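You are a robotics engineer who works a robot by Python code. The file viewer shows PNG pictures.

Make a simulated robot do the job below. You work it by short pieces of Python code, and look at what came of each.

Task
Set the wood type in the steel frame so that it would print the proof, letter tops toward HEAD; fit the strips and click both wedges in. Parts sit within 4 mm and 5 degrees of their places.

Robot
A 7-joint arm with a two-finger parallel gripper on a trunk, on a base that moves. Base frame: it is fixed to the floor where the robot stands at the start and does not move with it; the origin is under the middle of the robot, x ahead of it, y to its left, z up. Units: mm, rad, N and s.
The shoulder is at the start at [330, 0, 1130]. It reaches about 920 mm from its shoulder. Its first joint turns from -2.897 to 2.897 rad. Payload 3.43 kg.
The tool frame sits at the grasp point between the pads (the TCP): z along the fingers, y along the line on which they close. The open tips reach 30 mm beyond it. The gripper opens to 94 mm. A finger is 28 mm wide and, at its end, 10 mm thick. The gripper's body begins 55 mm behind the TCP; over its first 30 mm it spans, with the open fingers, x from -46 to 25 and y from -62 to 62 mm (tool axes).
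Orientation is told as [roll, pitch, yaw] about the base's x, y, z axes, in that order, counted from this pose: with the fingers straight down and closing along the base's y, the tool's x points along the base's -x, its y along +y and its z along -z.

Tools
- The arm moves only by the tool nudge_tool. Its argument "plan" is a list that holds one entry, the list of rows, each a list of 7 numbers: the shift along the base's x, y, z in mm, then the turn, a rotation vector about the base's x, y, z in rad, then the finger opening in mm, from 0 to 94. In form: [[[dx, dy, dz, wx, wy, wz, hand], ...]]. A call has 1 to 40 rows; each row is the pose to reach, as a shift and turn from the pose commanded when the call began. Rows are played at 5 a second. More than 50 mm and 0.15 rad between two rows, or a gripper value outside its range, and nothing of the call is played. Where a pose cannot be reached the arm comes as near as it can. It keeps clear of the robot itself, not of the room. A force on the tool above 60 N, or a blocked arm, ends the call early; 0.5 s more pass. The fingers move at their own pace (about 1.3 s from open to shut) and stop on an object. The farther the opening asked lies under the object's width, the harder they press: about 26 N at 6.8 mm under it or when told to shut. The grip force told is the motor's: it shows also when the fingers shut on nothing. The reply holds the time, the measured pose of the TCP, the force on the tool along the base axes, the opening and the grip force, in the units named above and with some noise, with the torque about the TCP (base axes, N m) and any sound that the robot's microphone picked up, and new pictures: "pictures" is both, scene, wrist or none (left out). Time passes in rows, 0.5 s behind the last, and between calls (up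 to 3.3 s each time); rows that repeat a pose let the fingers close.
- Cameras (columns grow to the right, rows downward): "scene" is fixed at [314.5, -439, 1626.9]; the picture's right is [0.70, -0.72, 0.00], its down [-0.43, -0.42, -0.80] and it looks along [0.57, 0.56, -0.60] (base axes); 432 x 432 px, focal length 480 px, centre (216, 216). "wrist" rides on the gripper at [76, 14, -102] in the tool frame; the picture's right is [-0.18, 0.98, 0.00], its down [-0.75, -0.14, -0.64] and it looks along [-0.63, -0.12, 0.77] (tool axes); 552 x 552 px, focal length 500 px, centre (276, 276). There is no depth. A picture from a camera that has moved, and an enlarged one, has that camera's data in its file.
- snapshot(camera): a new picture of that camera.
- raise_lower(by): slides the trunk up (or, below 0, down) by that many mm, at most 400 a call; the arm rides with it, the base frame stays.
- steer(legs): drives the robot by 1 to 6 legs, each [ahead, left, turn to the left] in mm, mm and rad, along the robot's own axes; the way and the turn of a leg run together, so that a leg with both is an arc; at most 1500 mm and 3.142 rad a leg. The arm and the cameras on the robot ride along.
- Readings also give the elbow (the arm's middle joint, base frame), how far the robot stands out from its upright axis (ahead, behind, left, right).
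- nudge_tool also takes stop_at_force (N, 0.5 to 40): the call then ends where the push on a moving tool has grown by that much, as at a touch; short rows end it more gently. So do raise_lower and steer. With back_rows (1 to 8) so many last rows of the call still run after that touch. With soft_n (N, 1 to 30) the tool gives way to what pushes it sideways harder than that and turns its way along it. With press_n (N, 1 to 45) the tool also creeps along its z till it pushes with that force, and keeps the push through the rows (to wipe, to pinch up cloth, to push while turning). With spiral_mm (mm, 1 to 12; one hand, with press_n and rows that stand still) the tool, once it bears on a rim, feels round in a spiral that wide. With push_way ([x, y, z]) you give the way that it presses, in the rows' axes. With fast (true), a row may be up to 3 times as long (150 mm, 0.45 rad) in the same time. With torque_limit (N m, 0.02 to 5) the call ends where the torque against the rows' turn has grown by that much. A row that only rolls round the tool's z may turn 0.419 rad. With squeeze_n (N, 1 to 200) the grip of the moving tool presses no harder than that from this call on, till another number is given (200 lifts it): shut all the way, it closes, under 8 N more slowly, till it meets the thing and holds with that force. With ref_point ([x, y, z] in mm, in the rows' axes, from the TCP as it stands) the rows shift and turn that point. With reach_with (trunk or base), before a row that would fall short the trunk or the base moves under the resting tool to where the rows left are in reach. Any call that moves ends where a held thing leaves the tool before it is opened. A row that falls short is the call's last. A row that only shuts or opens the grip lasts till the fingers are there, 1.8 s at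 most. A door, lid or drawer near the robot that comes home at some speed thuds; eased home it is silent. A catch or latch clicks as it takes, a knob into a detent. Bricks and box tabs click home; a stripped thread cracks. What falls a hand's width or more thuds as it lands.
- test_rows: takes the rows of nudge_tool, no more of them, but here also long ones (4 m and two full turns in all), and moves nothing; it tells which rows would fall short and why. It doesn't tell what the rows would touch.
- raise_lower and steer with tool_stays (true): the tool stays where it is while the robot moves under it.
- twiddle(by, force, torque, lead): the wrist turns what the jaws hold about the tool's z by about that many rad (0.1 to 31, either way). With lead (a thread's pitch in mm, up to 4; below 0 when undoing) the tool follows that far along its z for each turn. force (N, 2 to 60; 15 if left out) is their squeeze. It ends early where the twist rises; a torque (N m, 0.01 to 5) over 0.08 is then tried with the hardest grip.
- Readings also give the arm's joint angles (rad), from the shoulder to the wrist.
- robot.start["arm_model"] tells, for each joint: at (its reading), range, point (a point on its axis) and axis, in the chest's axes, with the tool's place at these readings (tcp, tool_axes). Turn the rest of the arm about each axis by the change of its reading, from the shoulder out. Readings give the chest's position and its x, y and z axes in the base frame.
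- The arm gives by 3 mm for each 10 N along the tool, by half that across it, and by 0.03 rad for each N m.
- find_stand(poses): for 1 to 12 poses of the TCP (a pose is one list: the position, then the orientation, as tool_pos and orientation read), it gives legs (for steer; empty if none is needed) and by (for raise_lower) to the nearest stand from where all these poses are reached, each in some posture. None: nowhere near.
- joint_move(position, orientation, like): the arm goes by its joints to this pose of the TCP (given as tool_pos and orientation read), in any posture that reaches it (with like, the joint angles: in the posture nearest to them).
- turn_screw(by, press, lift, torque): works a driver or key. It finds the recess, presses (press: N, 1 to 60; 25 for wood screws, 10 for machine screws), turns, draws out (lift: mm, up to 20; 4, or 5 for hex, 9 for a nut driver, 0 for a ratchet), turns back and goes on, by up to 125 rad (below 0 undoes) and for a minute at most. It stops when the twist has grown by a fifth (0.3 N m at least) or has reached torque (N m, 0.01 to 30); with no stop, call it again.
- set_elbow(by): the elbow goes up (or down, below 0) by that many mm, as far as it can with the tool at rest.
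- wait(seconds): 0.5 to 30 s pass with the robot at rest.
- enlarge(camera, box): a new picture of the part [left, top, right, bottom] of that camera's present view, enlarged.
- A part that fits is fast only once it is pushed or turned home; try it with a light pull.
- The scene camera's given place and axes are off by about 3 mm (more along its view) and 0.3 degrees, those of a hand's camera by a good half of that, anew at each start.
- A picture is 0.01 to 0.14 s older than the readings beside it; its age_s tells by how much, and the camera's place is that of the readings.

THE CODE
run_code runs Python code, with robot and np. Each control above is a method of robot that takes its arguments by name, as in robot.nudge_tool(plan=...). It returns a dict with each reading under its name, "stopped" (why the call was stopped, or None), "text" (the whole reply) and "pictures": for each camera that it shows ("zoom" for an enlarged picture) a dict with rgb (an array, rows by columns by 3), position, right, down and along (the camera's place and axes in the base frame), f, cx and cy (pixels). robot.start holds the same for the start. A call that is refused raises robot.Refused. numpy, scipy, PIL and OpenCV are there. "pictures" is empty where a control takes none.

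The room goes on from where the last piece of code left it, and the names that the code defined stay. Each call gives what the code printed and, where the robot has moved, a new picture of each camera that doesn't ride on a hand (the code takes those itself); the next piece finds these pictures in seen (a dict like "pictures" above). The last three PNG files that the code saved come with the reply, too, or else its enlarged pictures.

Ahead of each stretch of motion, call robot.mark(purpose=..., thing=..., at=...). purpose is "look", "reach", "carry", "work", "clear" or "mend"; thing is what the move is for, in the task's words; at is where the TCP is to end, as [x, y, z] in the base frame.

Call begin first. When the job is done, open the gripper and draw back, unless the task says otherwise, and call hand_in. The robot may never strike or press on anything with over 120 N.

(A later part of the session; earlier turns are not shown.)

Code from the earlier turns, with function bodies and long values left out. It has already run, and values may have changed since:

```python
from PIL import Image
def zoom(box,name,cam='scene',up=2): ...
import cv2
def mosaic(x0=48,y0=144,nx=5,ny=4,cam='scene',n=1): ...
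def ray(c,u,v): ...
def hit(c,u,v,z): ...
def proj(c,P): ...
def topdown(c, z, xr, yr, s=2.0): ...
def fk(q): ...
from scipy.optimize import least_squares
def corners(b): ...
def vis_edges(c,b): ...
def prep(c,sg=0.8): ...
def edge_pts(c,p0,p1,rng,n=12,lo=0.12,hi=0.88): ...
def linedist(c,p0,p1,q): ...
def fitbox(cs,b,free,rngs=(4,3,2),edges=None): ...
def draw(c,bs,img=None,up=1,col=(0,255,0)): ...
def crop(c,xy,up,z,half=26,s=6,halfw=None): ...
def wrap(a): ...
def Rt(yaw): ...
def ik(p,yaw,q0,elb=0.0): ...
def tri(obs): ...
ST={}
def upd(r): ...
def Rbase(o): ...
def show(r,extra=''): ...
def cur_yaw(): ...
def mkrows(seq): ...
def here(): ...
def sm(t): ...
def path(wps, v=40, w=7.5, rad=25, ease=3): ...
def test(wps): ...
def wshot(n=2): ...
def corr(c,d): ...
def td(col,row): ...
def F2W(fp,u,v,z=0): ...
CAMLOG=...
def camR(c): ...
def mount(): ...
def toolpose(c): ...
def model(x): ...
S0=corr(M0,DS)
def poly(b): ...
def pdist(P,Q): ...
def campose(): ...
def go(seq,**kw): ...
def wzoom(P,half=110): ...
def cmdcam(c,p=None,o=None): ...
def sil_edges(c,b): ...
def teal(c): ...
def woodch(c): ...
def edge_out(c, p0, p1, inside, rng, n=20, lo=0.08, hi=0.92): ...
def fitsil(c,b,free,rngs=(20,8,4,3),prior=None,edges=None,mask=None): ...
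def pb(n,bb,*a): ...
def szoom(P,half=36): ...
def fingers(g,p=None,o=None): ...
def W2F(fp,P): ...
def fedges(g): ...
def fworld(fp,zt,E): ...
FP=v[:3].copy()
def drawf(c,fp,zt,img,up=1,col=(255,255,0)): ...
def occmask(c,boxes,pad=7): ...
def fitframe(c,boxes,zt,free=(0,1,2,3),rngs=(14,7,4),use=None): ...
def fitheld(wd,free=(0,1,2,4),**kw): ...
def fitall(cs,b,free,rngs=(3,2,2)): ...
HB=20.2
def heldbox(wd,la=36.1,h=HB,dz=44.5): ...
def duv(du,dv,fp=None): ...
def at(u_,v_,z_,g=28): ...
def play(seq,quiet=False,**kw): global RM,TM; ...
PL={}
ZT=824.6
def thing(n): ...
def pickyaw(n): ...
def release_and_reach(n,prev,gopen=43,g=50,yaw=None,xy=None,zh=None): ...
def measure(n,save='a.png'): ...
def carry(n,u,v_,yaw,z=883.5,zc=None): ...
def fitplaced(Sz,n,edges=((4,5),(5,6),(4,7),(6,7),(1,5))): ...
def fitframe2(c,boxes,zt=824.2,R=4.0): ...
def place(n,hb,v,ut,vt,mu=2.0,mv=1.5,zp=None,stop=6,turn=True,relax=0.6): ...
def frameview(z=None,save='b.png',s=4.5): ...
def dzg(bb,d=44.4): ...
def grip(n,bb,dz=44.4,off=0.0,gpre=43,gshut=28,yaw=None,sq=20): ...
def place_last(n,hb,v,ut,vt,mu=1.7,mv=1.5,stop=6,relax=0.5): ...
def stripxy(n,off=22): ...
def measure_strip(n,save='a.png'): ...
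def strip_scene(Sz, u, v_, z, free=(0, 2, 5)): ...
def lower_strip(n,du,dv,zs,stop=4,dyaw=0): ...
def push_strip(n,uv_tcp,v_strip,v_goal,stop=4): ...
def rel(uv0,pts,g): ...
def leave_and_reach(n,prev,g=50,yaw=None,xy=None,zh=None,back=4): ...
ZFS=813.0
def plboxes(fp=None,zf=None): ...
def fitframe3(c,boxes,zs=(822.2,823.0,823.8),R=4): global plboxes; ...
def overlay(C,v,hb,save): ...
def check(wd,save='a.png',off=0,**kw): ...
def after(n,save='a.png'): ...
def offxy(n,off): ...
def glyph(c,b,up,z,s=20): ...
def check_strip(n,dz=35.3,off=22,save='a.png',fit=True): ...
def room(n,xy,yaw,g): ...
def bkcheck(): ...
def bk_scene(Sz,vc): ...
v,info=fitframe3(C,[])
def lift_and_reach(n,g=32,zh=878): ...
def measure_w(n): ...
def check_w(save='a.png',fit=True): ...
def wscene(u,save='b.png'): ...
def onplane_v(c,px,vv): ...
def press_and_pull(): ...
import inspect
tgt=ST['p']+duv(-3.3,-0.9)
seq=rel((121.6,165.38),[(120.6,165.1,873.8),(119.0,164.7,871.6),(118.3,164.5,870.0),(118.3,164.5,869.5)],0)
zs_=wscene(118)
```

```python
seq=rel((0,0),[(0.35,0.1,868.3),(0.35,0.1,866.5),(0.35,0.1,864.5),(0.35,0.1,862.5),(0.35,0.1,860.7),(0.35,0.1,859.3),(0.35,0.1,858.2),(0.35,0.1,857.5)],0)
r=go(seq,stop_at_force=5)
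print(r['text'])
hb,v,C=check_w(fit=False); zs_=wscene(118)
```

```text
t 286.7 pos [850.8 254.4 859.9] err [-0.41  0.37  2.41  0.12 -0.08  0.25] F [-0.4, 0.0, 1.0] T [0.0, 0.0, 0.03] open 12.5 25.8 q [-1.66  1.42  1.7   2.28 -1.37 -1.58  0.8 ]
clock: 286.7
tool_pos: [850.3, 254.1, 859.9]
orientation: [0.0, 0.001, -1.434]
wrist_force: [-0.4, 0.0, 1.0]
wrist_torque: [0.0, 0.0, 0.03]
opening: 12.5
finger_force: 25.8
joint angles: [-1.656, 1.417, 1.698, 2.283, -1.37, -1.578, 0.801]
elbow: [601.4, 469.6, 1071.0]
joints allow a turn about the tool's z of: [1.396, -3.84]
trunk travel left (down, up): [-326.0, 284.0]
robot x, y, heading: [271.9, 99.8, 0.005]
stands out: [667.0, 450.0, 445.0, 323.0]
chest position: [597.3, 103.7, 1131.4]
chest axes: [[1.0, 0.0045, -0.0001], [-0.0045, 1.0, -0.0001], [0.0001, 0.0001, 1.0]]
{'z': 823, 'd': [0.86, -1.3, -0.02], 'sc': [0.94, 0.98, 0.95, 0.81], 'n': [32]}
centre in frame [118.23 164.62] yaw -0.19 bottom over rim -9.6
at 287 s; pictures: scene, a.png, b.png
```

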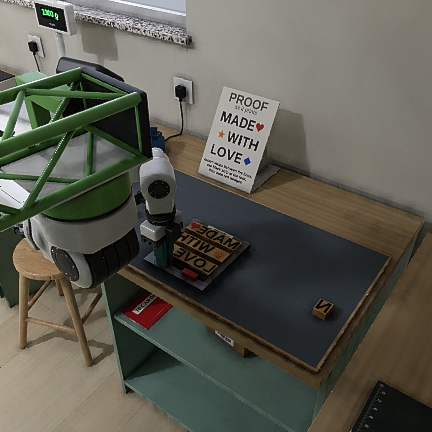

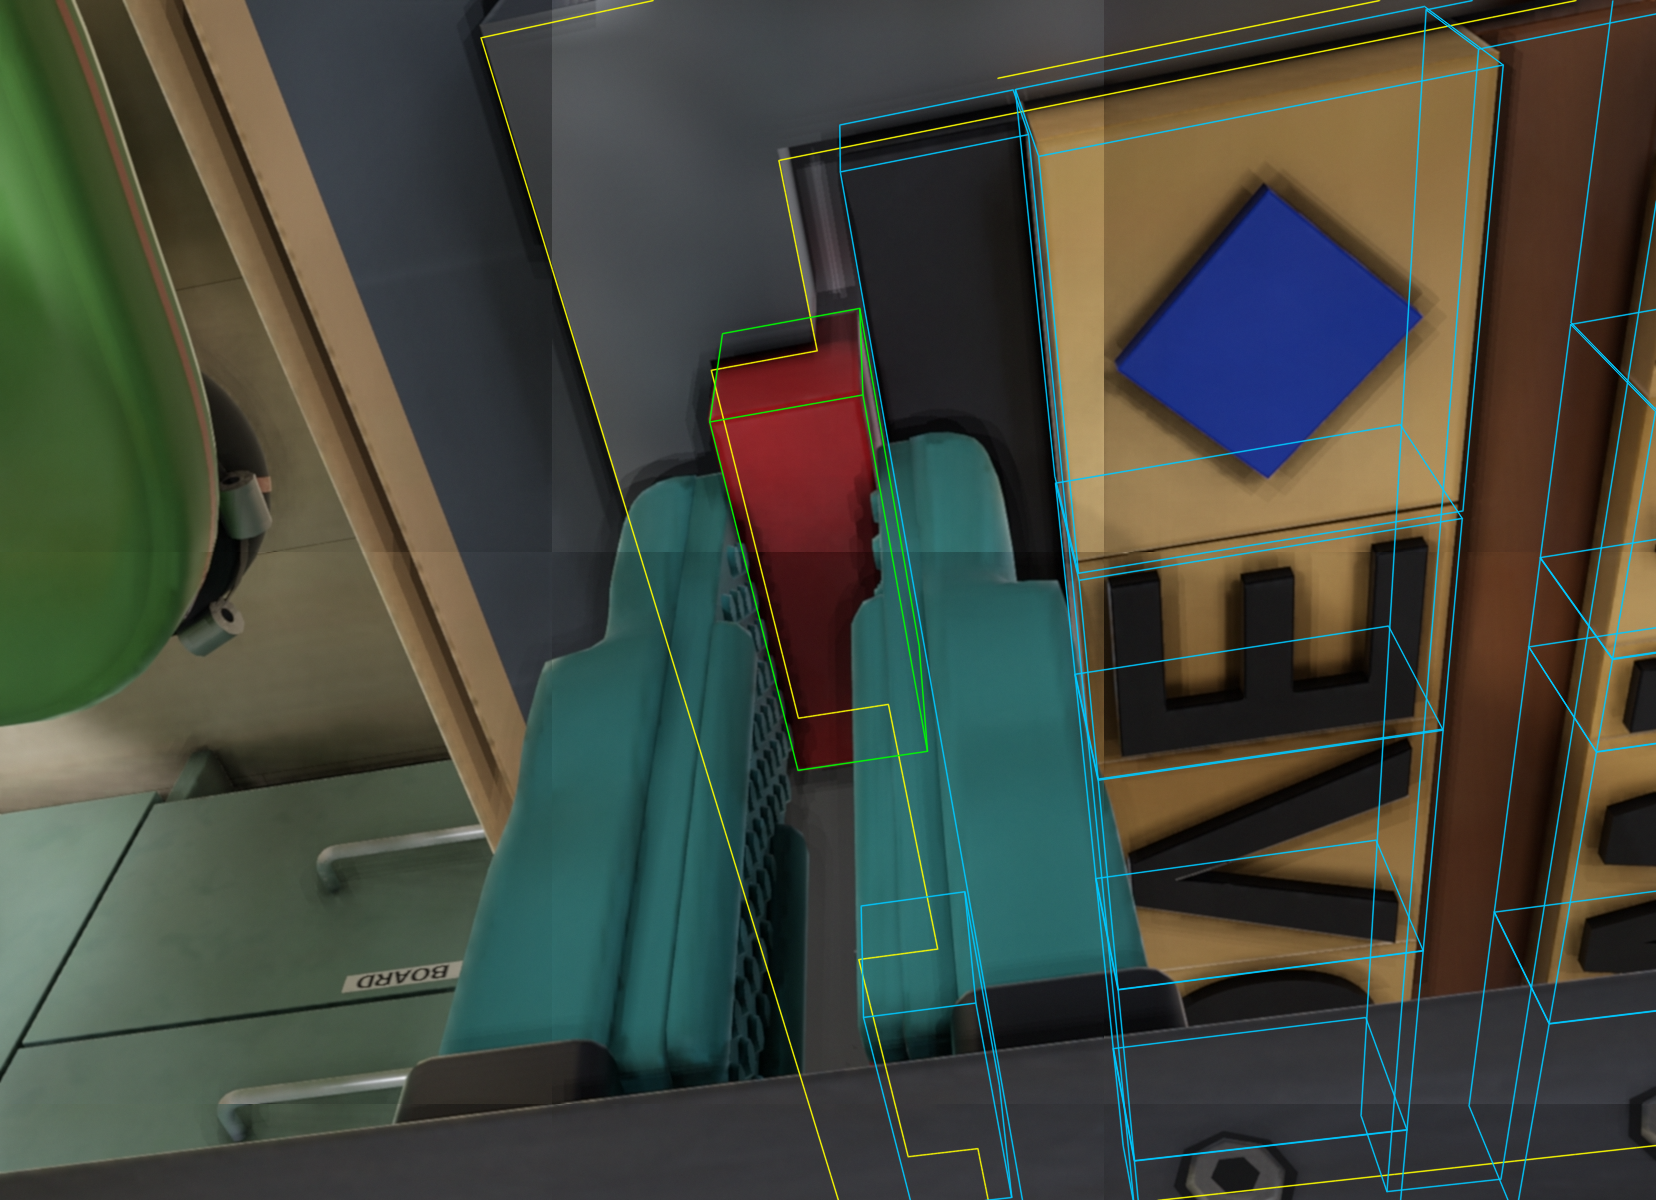

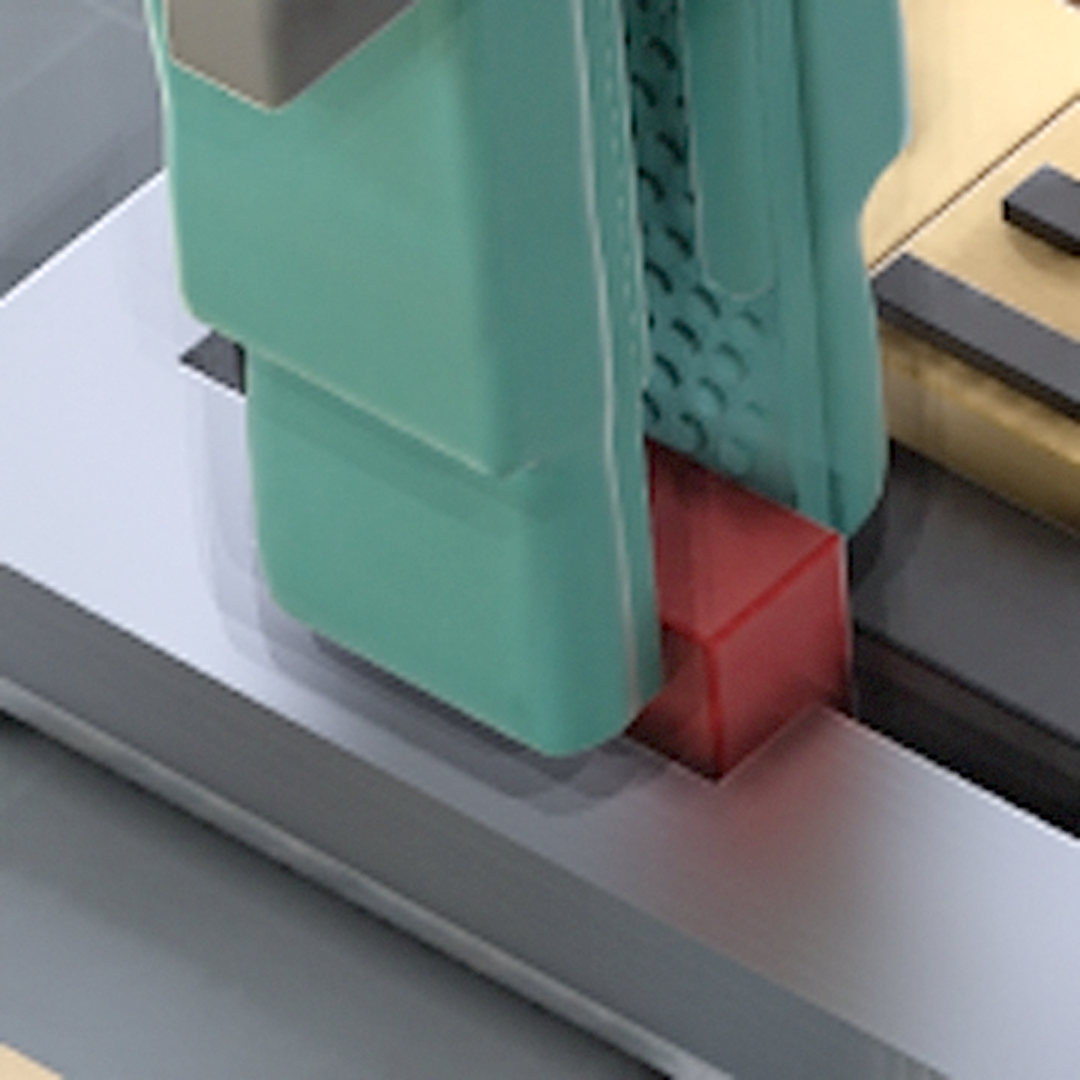

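```python
print(ZFS,HB,ST['p'])
p0=ST['p'].copy();y0=cur_yaw()
robot.mark(purpose='work',thing='red wedge',at=[float(p0[0]),float(p0[1]),float(p0[2]-3)])
r=go([np.r_[p0[:2],p0[2]-d,y0,0] for d in (0.8,1.6,2.4,3.0)],stop_at_force=10)
print(r['text'])
zs_=wscene(118)
```

```text
813.0 20.2 [851.18618597 254.07977774 857.67752098]
t 287.9 pos [850.2 255.  858.6] err [-0.97  0.88  3.95  0.17  0.09  0.28] F [-0.9, 0.0, 9.4] T [0.05, 0.02, -0.02] open 12.5 25.5 q [-1.66  1.42  1.7   2.28 -1.37 -1.58  0.8 ]
   >> heard: snap
clock: 287.9
tool_pos: [849.8, 254.6, 858.6]
orientation: [-0.002, 0.004, -1.431]
wrist_force: [-0.9, 0.0, 9.4]
wrist_torque: [0.05, 0.02, -0.02]
opening: 12.5
finger_force: 25.5
joint angles: [-1.656, 1.415, 1.702, 2.283, -1.367, -1.578, 0.799]
elbow: [601.4, 469.6, 1071.0]
joints allow a turn about the tool's z of: [1.396, -3.84]
trunk travel left (down, up): [-326.0, 284.0]
robot x, y, heading: [271.9, 99.8, 0.005]
stands out: [667.0, 450.0, 445.0, 323.0]
chest position: [597.1, 103.7, 1131.5]
chest axes: [[1.0, 0.0046, 0.0001], [-0.0046, 1.0, -0.0001], [-0.0001, 0.0001, 1.0]]
heard: snap
at 288 s; pictures: scene, b.png
```

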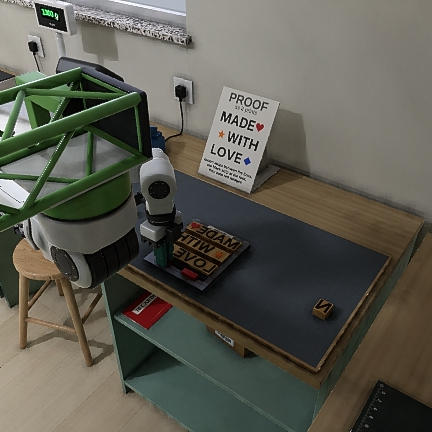

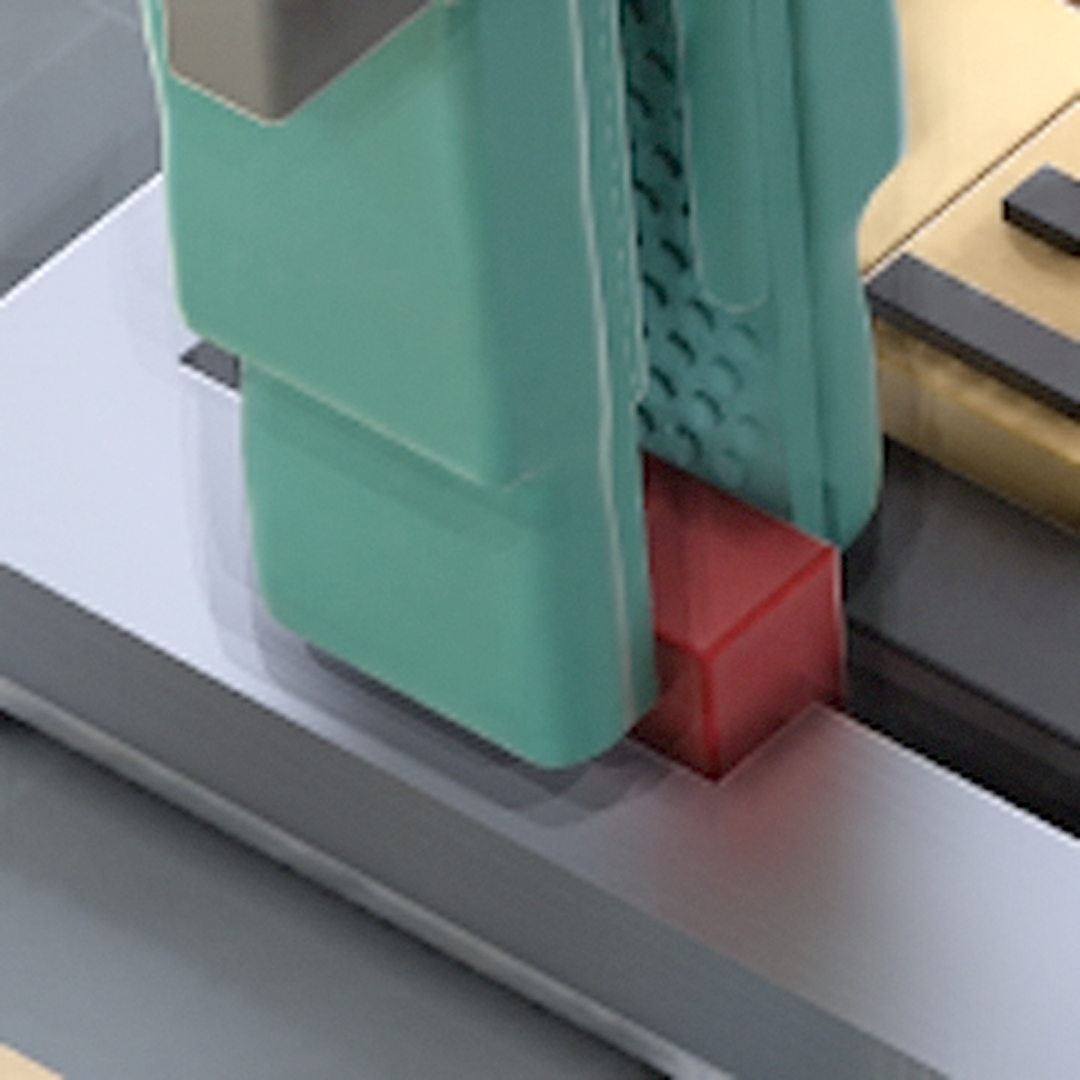

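```python
p0=ST['p'].copy();y0=cur_yaw()
robot.mark(purpose='work',thing='red wedge',at=[float(p0[0]),float(p0[1]),861.0])
ST['P']=np.zeros(3)
r=go([np.r_[p0[:2],z,y0,0] for z in (856.3,858.2,859.8,860.8,861.2)])
zs_=wscene(118)
```

```text
t 289.1 pos [850.2 255.  858.6] err [-0.99  0.9  -2.55  0.14  0.1   0.27] F [-0.6, -0.5, -9.1] T [0.09, 0.02, 0.02] open 12.5 25.9 q [-1.66  1.42  1.7   2.28 -1.37 -1.58  0.8 ]
at 289 s; pictures: scene, b.png
```

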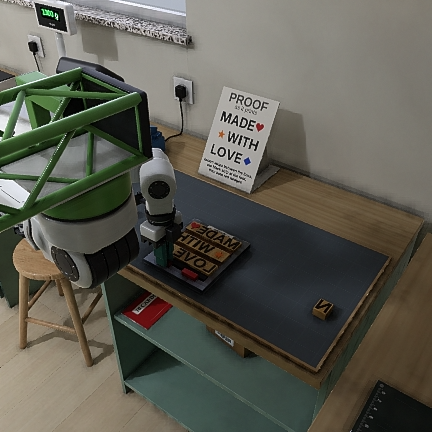

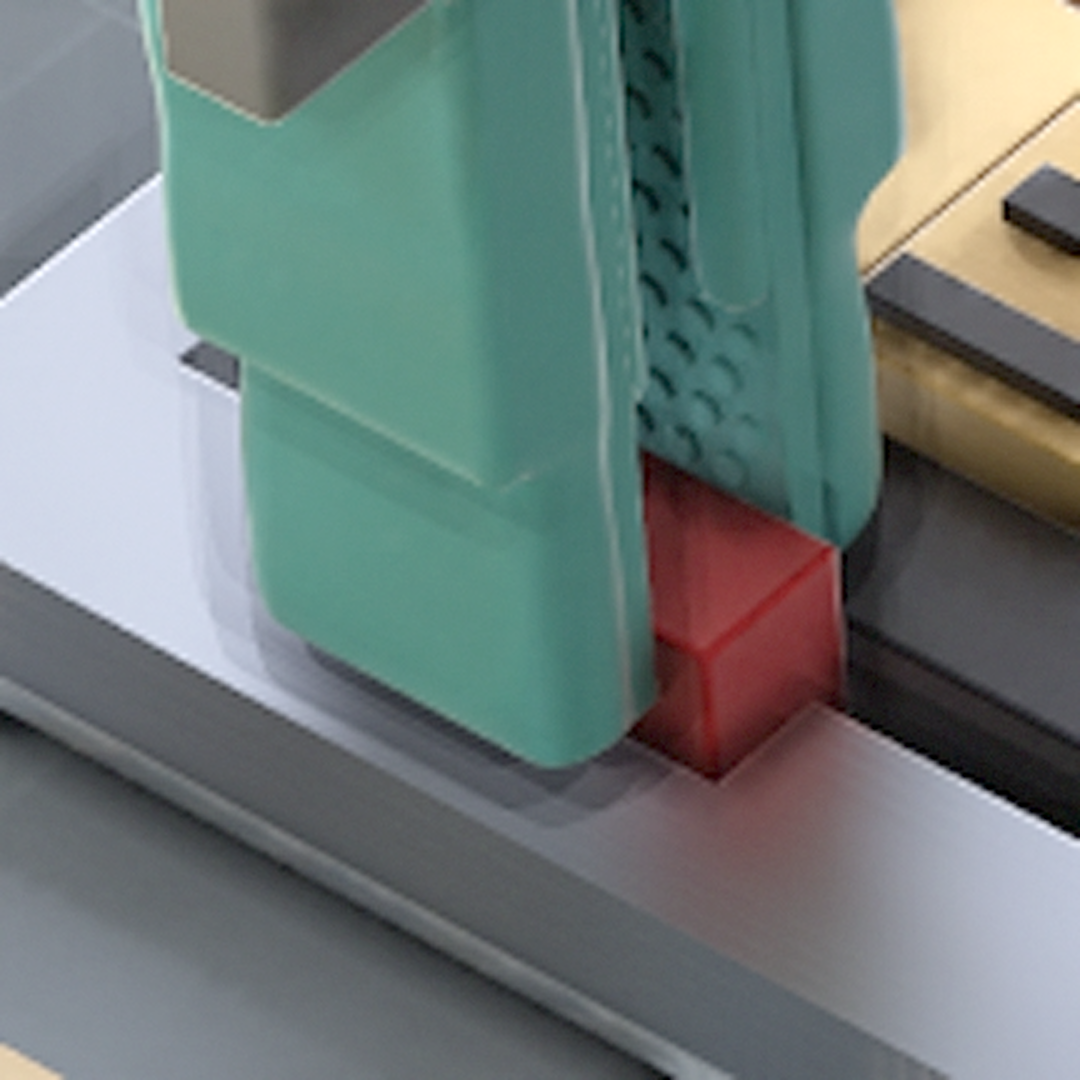

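```python
p0=ST['p'].copy();y0=cur_yaw()
end=np.array([865.,335.,955.])
a=[np.r_[p0[:2],859.6,y0,0],np.r_[p0[:2],858.7,y0,0],np.r_[p0[:2],858.7,y0,20],np.r_[p0[:2],858.7,y0,20],np.r_[p0[:2],858.7,y0,20]]
save=(ST['p'].copy(),ST['gc'])
ST['p'][2]=858.7;ST['gc']=20.
b=path([np.r_[p0[:2],885,y0,20],np.r_[p0[:2],915,y0,32],np.r_[end,y0,60]],v=30)
ST['p'],ST['gc']=save
seq=a+b
print(np.round(seq,1))
print(robot.test_rows(plan=[mkrows(seq)])['text'])
```

```text
[[851.2 254.1 859.6 -82.4   0. ]
 [851.2 254.1 858.7 -82.4   0. ]
 [851.2 254.1 858.7 -82.4  20. ]
 [851.2 254.1 858.7 -82.4  20. ]
 [851.2 254.1 858.7 -82.4  20. ]
 [851.2 254.1 862.  -82.4  20. ]
 [851.2 254.1 869.9 -82.4  20. ]
 [851.2 254.1 882.6 -82.4  21. ]
 [851.2 254.1 896.6 -82.4  24.7]
 [851.7 256.9 910.1 -82.4  30.5]
 [854.4 272.9 924.2 -82.4  38.5]
 [858.6 297.7 936.6 -82.4  47.1]
 [862.2 318.4 946.8 -82.4  54.3]
 [864.3 330.9 953.  -82.4  58.6]
 [865.  335.  955.  -82.4  60. ]]
every row is in reach
at 289 s; pictures: scene
```

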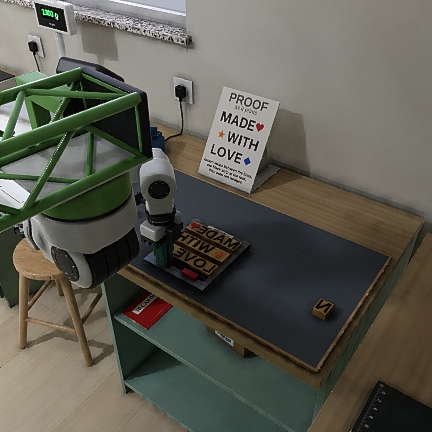

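```python
robot.mark(purpose='clear',thing='red wedge',at=[865.,335.,955.])
seq=a[:4]+b
r=go(seq)
PL['w2']=(118.1,164.6,14,40,20.2)
Sz=frameview()
w=wshot(2)
Image.fromarray(w['rgb']).save('a.png')
```

```text
t 293.2 pos [864.6 334.5 954.9] err [-0.36 -0.49 -0.09 -0.18 -0.06 -0.11] F [-0.6, -0.7, 0.5] T [-0.03, 0.03, 0.04] open 60.2 0.0 q [-1.75  1.55  1.47  2.11 -1.6  -1.67  1.08]
   >> heard: pop
at 293 s; pictures: scene, b.png, a.png
```

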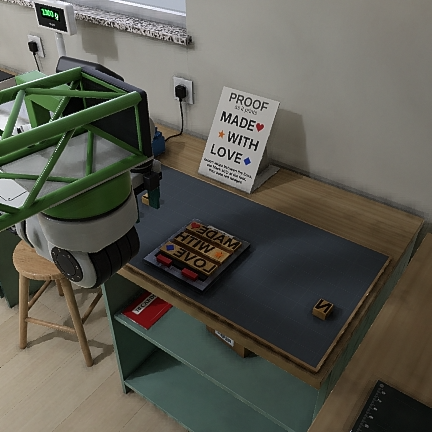

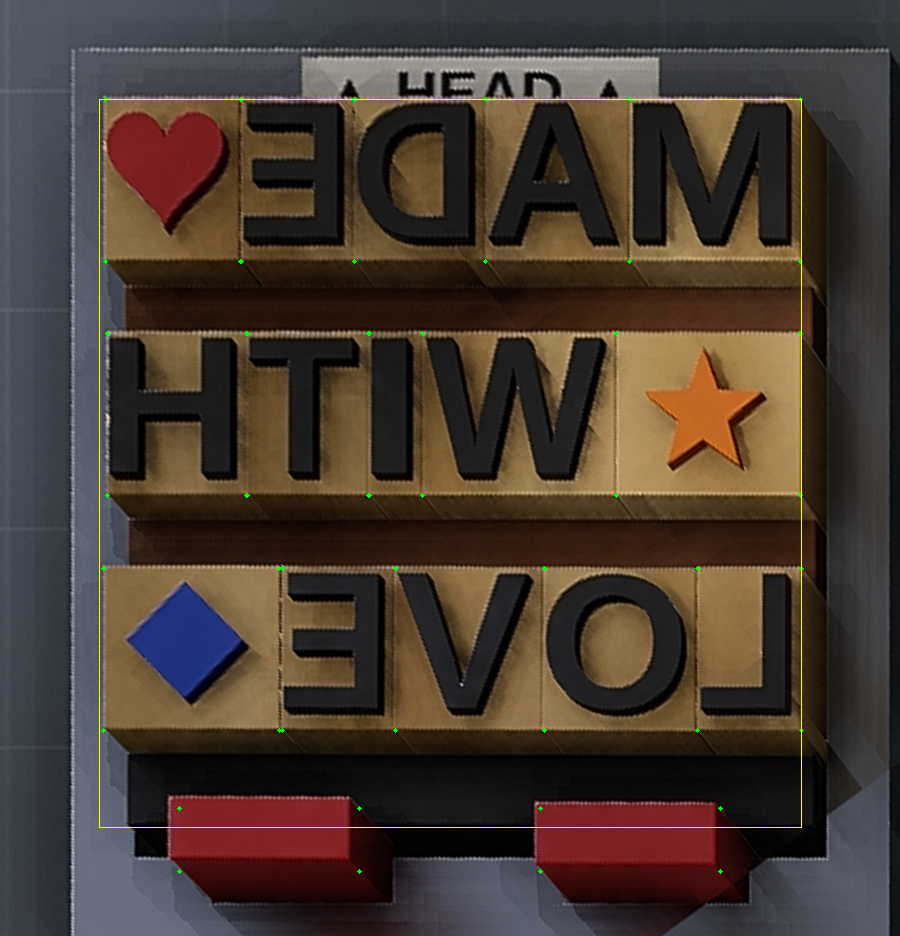

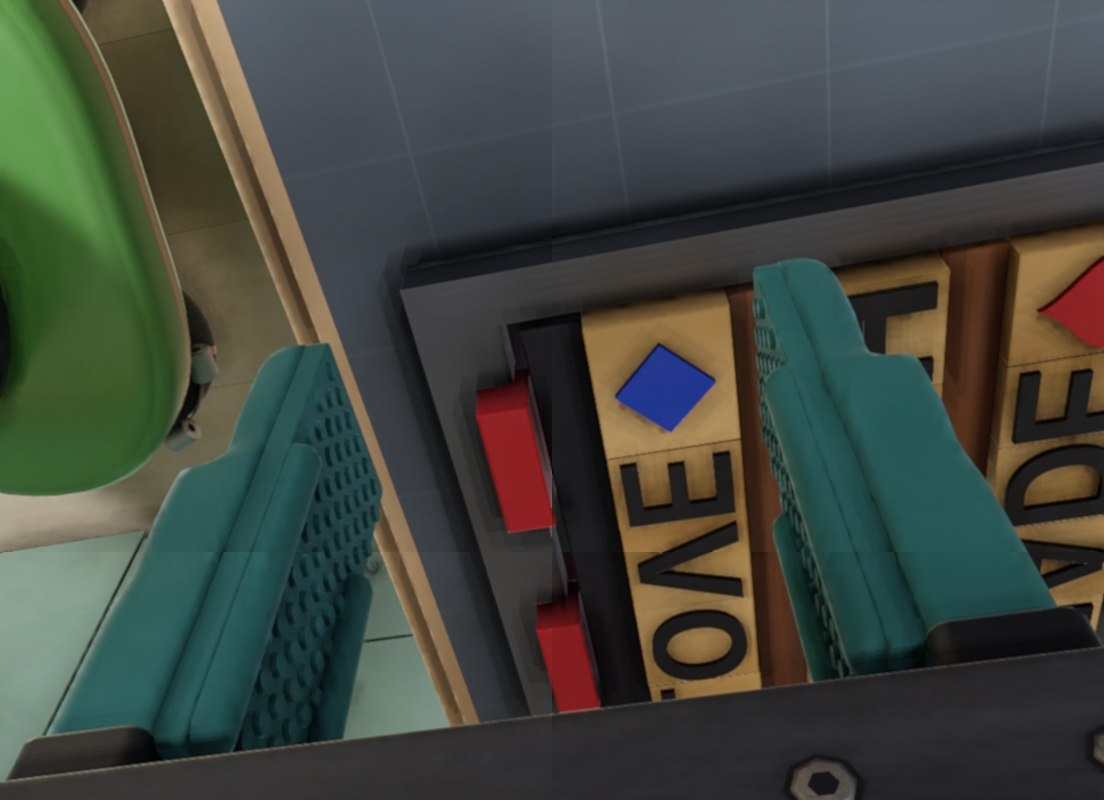

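```python
print(ST['r']['text'])
zs_=wscene(118,'a.png');zs1=wscene(38,'b.png')
z=szoom(F2W(FP,78,165,828),half=30);im=z['rgb'].astype(float)
Image.fromarray(cv2.resize(np.clip(255*(im/255)**0.6*1.2,0,255).astype(np.uint8),None,fx=2.5,fy=2.5,interpolation=cv2.INTER_CUBIC)).save('c.png')
```

```text
clock: 293.2
tool_pos: [865.2, 334.7, 954.7]
orientation: [0.001, -0.003, -1.437]
wrist_force: [-0.6, -0.7, 0.5]
wrist_torque: [-0.03, 0.03, 0.04]
opening: 60.2
finger_force: 0.0
joint angles: [-1.751, 1.546, 1.471, 2.108, -1.6, -1.667, 1.084]
elbow: [565.5, 475.5, 1127.8]
joints allow a turn about the tool's z of: [1.92, -4.014]
trunk travel left (down, up): [-326.0, 284.0]
robot x, y, heading: [271.9, 99.8, 0.005]
stands out: [663.0, 450.0, 437.0, 323.0]
chest position: [598.0, 102.4, 1133.0]
chest axes: [[1.0, 0.0046, -0.0001], [-0.0046, 1.0, -0.0001], [0.0001, 0.0001, 1.0]]
heard: pop
at 293 s; pictures: a.png, b.png, c.png
```

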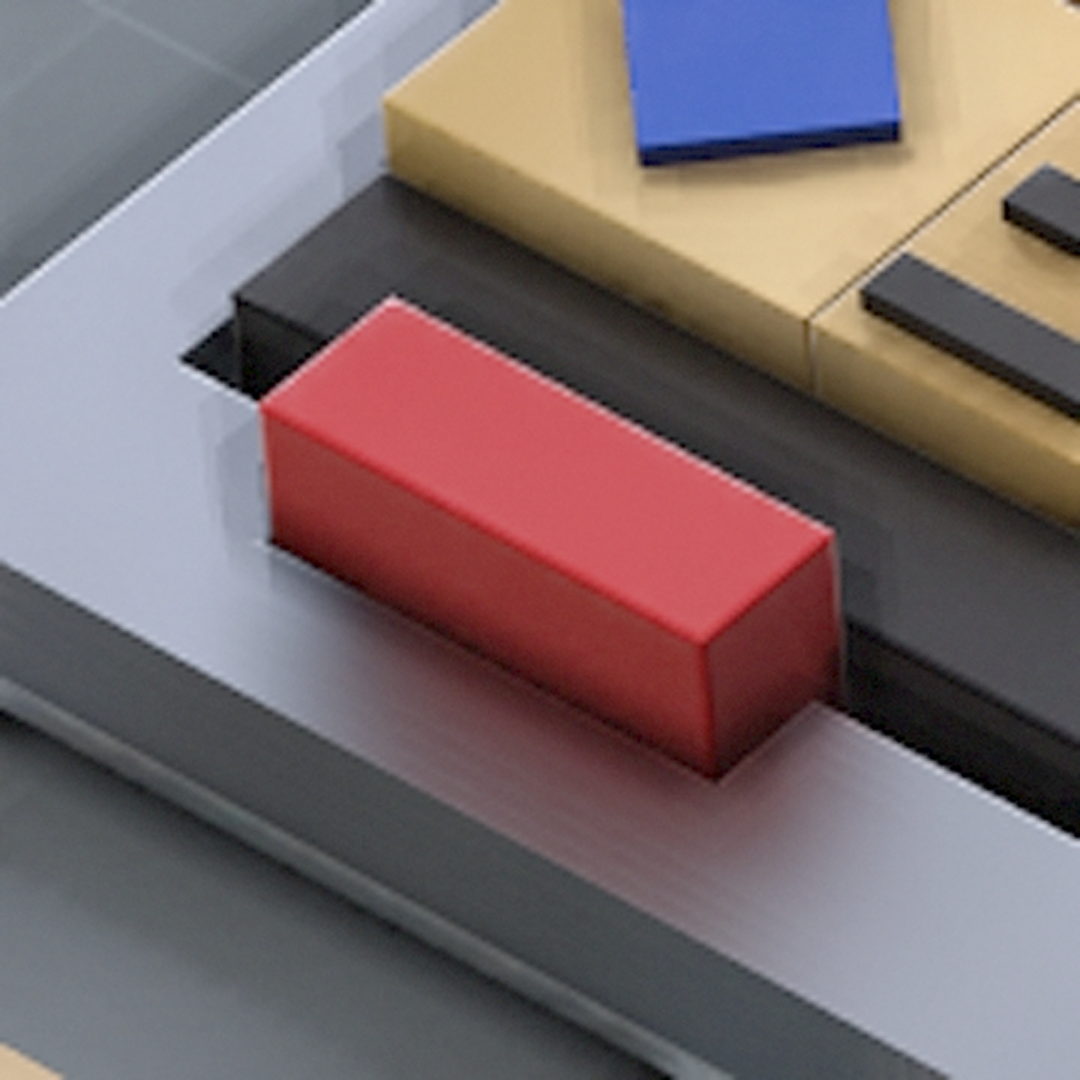

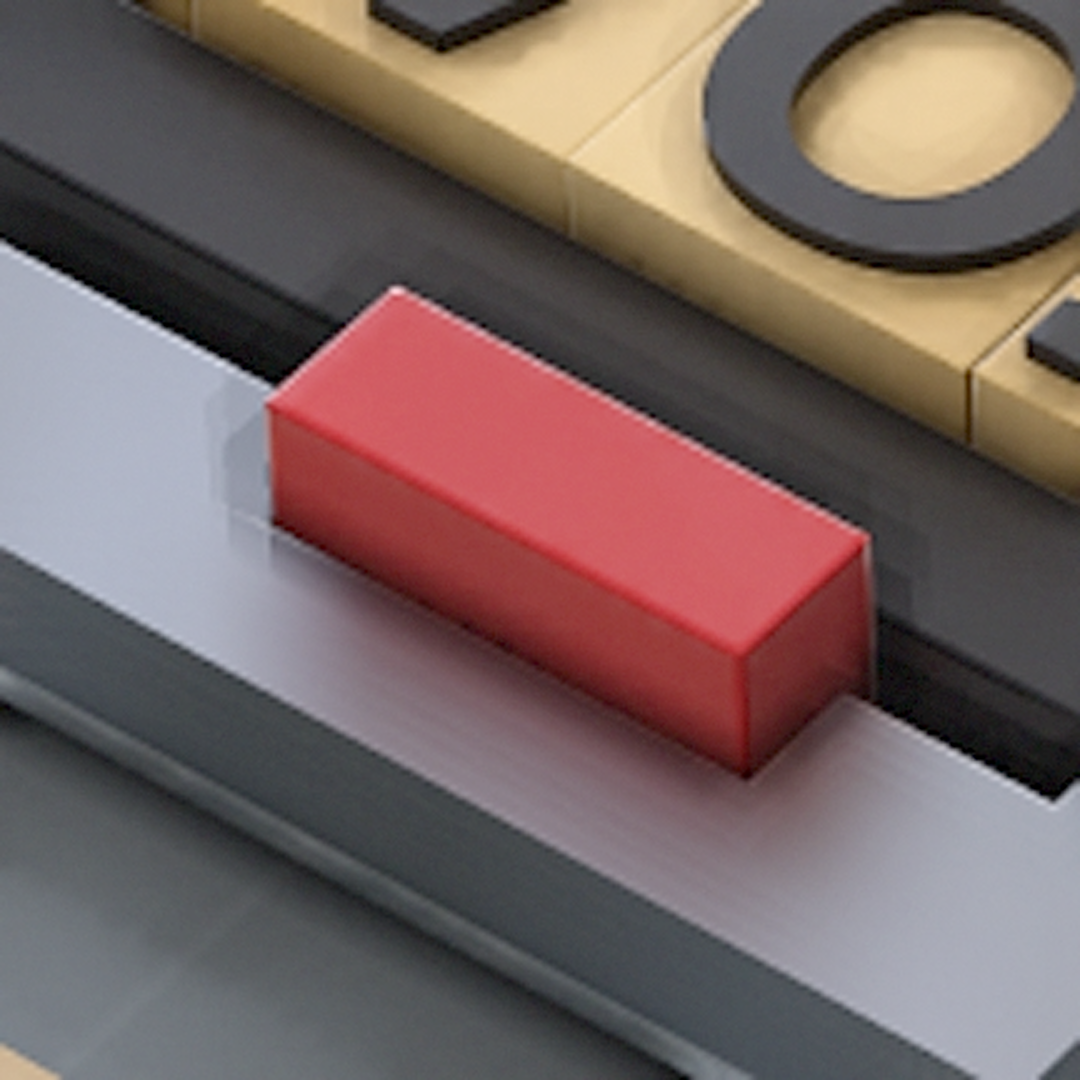

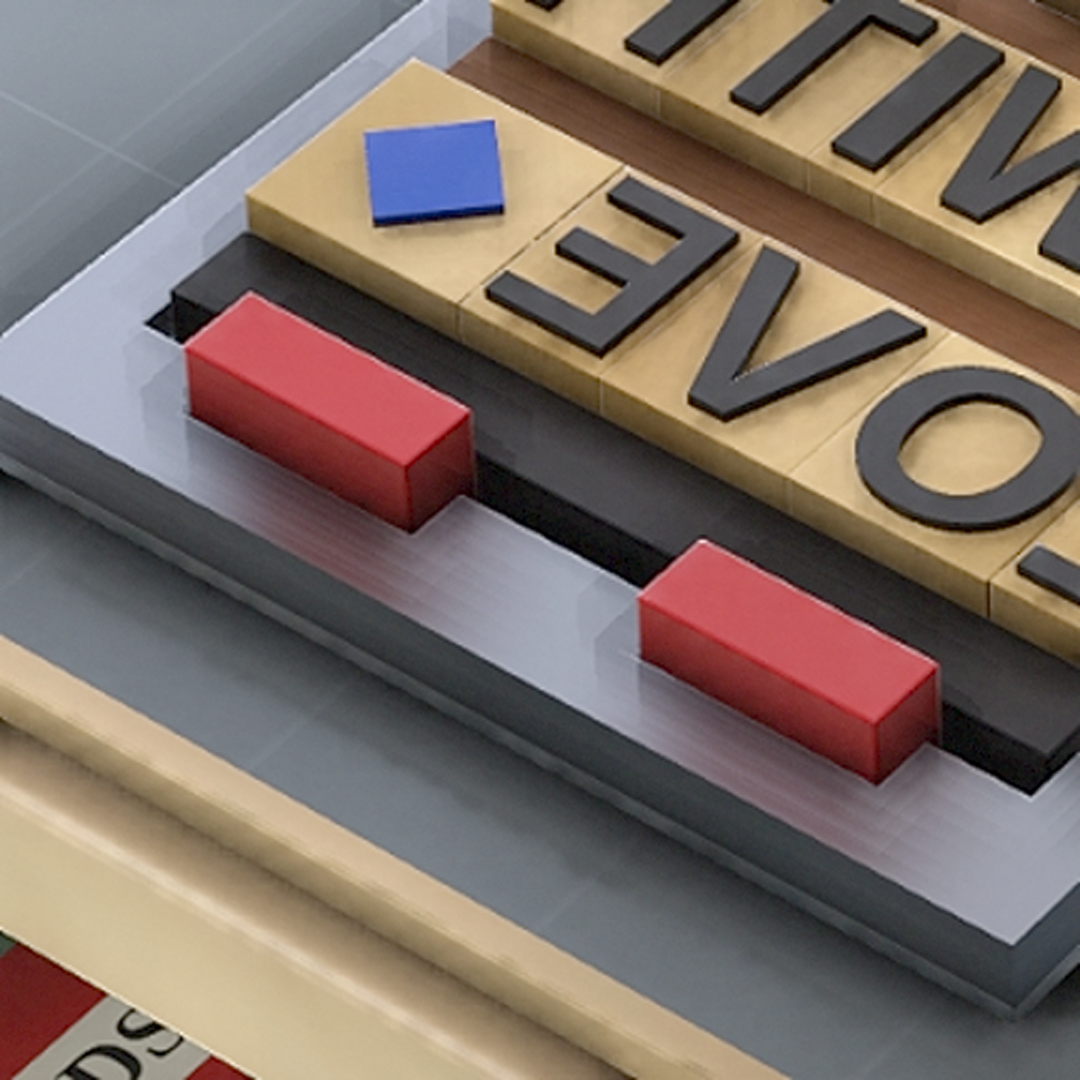

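```python
print('w2 now',onplane_v(zs_,np.array((706,643))/2.5,171.1),'w2 snapped',onplane_v(zs_,np.array((708,652))/2.5,171.1),'w1',onplane_v(zs1,np.array((744,655))/2.5,171.1),onplane_v(zs1,np.array((268,406))/2.5,171.1))
G=np.array([850.9,254.0]);y0=cur_yaw()
robot.mark(purpose='mend',thing='red wedge',at=[float(G[0]),float(G[1]),860.0])
seq=path([np.r_[G,905,y0,21],np.r_[G,874,y0,21]],v=30)
r=go(seq)
C=cmdcam(wshot(3));v,info=fitframe3(C,[],zs=(822.2,823,823.8,824.6));print(info,'TCP in frame',W2F(v,ST['p'][:2]).round(2))
Image.fromarray(C['rgb']).save('a.png');zs_=wscene(118)
```

```text
w2 now [97.8  12.83] w2 snapped [97.68 12.07] w1 [17.8  11.26] [57.82 10.83]
t 295.4 pos [851.3 254.  874.4] err [ 0.42  0.    0.37  0.09  0.   -0.05] F [-1.1, 0.6, 0.3] T [-0.03, 0.0, 0.01] open 21.1 0.2 q [-1.65  1.45  1.66  2.29 -1.42 -1.58  0.8 ]
Traceback (most recent call last):
  File "code110", line 6, in <module>
    C=cmdcam(wshot(3));v,info=fitframe3(C,[],zs=(822.2,823,823.8,824.6));print(info,'TCP in frame',W2F(v,ST['p'][:2]).round(2))
                              ~~~~~~~~~^^^^^^^^^^^^^^^^^^^^^^^^^^^^^^^^^
  File "code50", line 15, in fitframe3
    try: out=[_ff(c,boxes,zt=z_,R=R) for z_ in zs]
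              ~~~^^^^^^^^^^^^^^^^^^^
  File "code34", line 7, in fitframe2
    Ew=fworld(FP,zt,fedges(G)[:20]);lc=Ew[16:20].reshape(-1,3).mean(0)
                    ~~~~~~^^^
  File "code24", line 5, in fedges
    Wd,Ln,sw,hw_,fw,dep,nd,n1,n2,l0,l1,l2,l3=g
    ^^^^^^^^^^^^^^^^^^^^^^^^^^^^^^^^^^^^^^^^
ValueError: not enough values to unpack (expected 13, got 2)
at 295 s; pictures: scene, 1038_zoom.png, 1039_zoom.png, 1040_zoom.png
```

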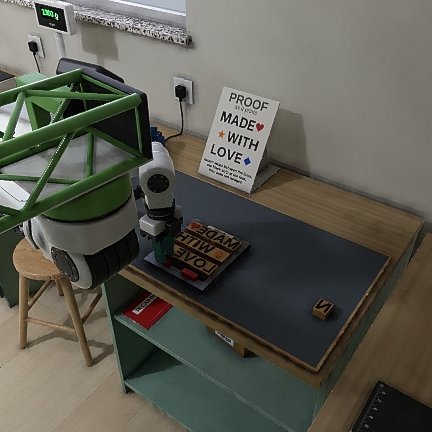

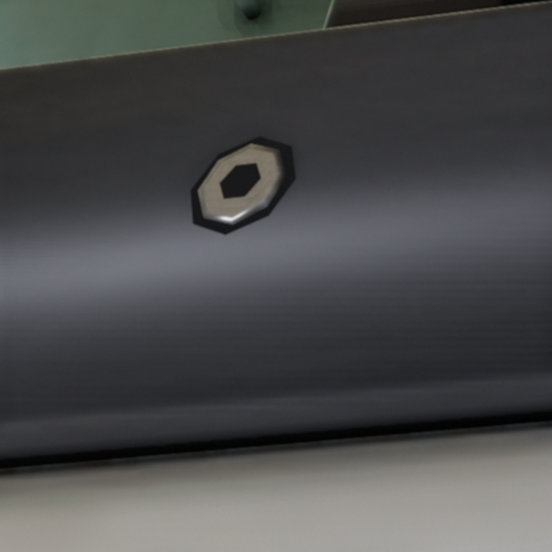

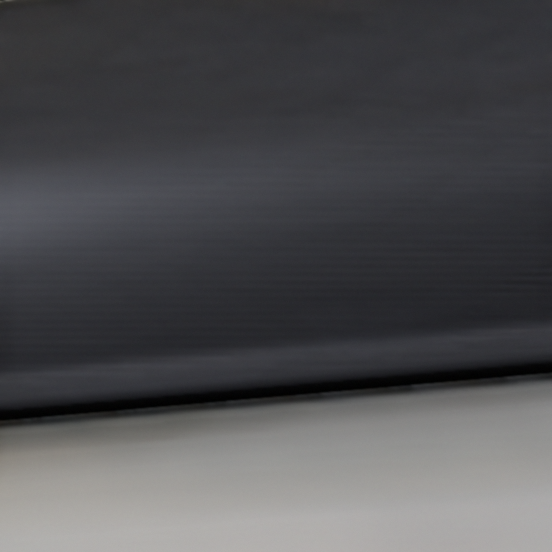

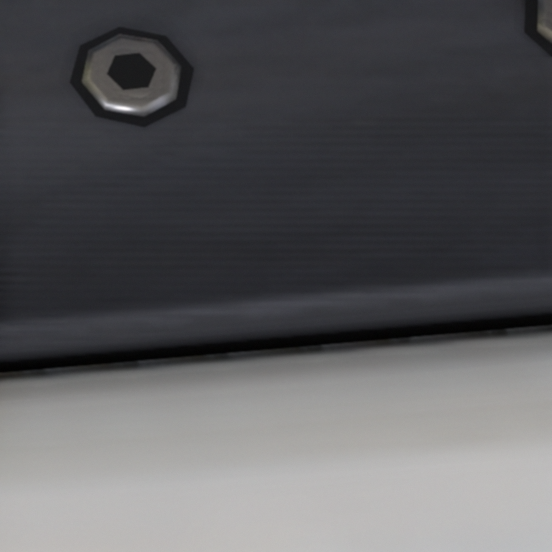

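```python
GP=G.copy()
import linecache,re
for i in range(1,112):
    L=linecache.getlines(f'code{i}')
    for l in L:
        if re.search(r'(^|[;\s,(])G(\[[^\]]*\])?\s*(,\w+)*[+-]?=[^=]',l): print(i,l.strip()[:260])
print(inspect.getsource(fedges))
for k,val in list(globals().items()):
    if isinstance(val,(np.ndarray,list,tuple)) and len(np.shape(np.array(val,dtype=object)) if not isinstance(val,np.ndarray) and len(val)<20 and all(np.isscalar(q) for q in val) else np.shape(val) if isinstance(val,np.ndarray) else ())==1 and len(val) in (13,16,17): print(k,np.round(val,2))
```

```text
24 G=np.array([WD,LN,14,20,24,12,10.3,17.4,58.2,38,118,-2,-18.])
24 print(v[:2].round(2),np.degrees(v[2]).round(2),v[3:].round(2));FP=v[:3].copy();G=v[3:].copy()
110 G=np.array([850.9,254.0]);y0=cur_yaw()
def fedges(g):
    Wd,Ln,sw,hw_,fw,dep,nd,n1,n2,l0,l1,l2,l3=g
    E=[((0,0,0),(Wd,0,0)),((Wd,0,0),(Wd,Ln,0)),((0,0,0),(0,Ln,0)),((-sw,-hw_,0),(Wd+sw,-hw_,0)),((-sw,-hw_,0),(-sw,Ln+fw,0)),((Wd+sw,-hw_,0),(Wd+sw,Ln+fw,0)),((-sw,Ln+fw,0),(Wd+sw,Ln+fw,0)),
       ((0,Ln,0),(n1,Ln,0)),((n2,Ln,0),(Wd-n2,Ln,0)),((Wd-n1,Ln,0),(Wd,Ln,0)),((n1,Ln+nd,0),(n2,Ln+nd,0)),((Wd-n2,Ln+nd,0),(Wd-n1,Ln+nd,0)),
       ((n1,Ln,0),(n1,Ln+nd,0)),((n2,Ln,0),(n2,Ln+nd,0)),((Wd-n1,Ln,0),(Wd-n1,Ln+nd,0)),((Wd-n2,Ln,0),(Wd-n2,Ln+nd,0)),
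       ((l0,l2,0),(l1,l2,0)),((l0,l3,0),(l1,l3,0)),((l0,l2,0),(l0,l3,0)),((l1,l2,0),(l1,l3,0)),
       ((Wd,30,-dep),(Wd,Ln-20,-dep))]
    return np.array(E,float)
at 295 s; pictures: none, as the robot has not moved
```

```python
def _refit():
    v=np.r_[FP,np.array([156,161.8,14,20,24,12,10.3,17.4,58.2,38,118,-2,-18.])]
    for rng in (5,3,2):
        Ew=fworld(v[:3],ZT,fedges(v[3:]));obs=[np.array([q for q,_ in edge_pts(S0,a,b,rng,n=25)]) for a,b in Ew]
        v=least_squares(lambda v:np.concatenate([linedist(S0,a,b,q) for (a,b),q in zip(fworld(v[:3],ZT,fedges(v[3:])),obs)]),v,loss='cauchy',f_scale=0.4,x_scale='jac').x
    return v
vv_=_refit();print(ZT,vv_.round(2),FP)
G=vv_[3:].copy()
C=cmdcam(wshot(3));v,info=fitframe3(C,[],zs=(822.2,823,823.8,824.6));print(info,'TCP in frame',W2F(v,ST['p'][:2]).round(2))
img=drawf(C,v[:3],v[3],C['rgb'].copy());Image.fromarray(img[:1200]).save('a.png');zs_=wscene(118)
```

```text
824.6 [1028.44  161.84    0.14  155.83  161.5    13.93   21.     22.14   11.7    10.22   17.29   58.53   38.06  118.27   -2.71  -18.8 ] [1029.38039019  162.66599073    0.13684394]
{'z': 823, 'd': [-0.02, -2.6, -0.0], 'sc': [0.92, 0.98, 0.95, 0.86], 'n': [44, 0, 32]} TCP in frame [117.4  163.98]
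at 295 s; pictures: a.png, b.png
```

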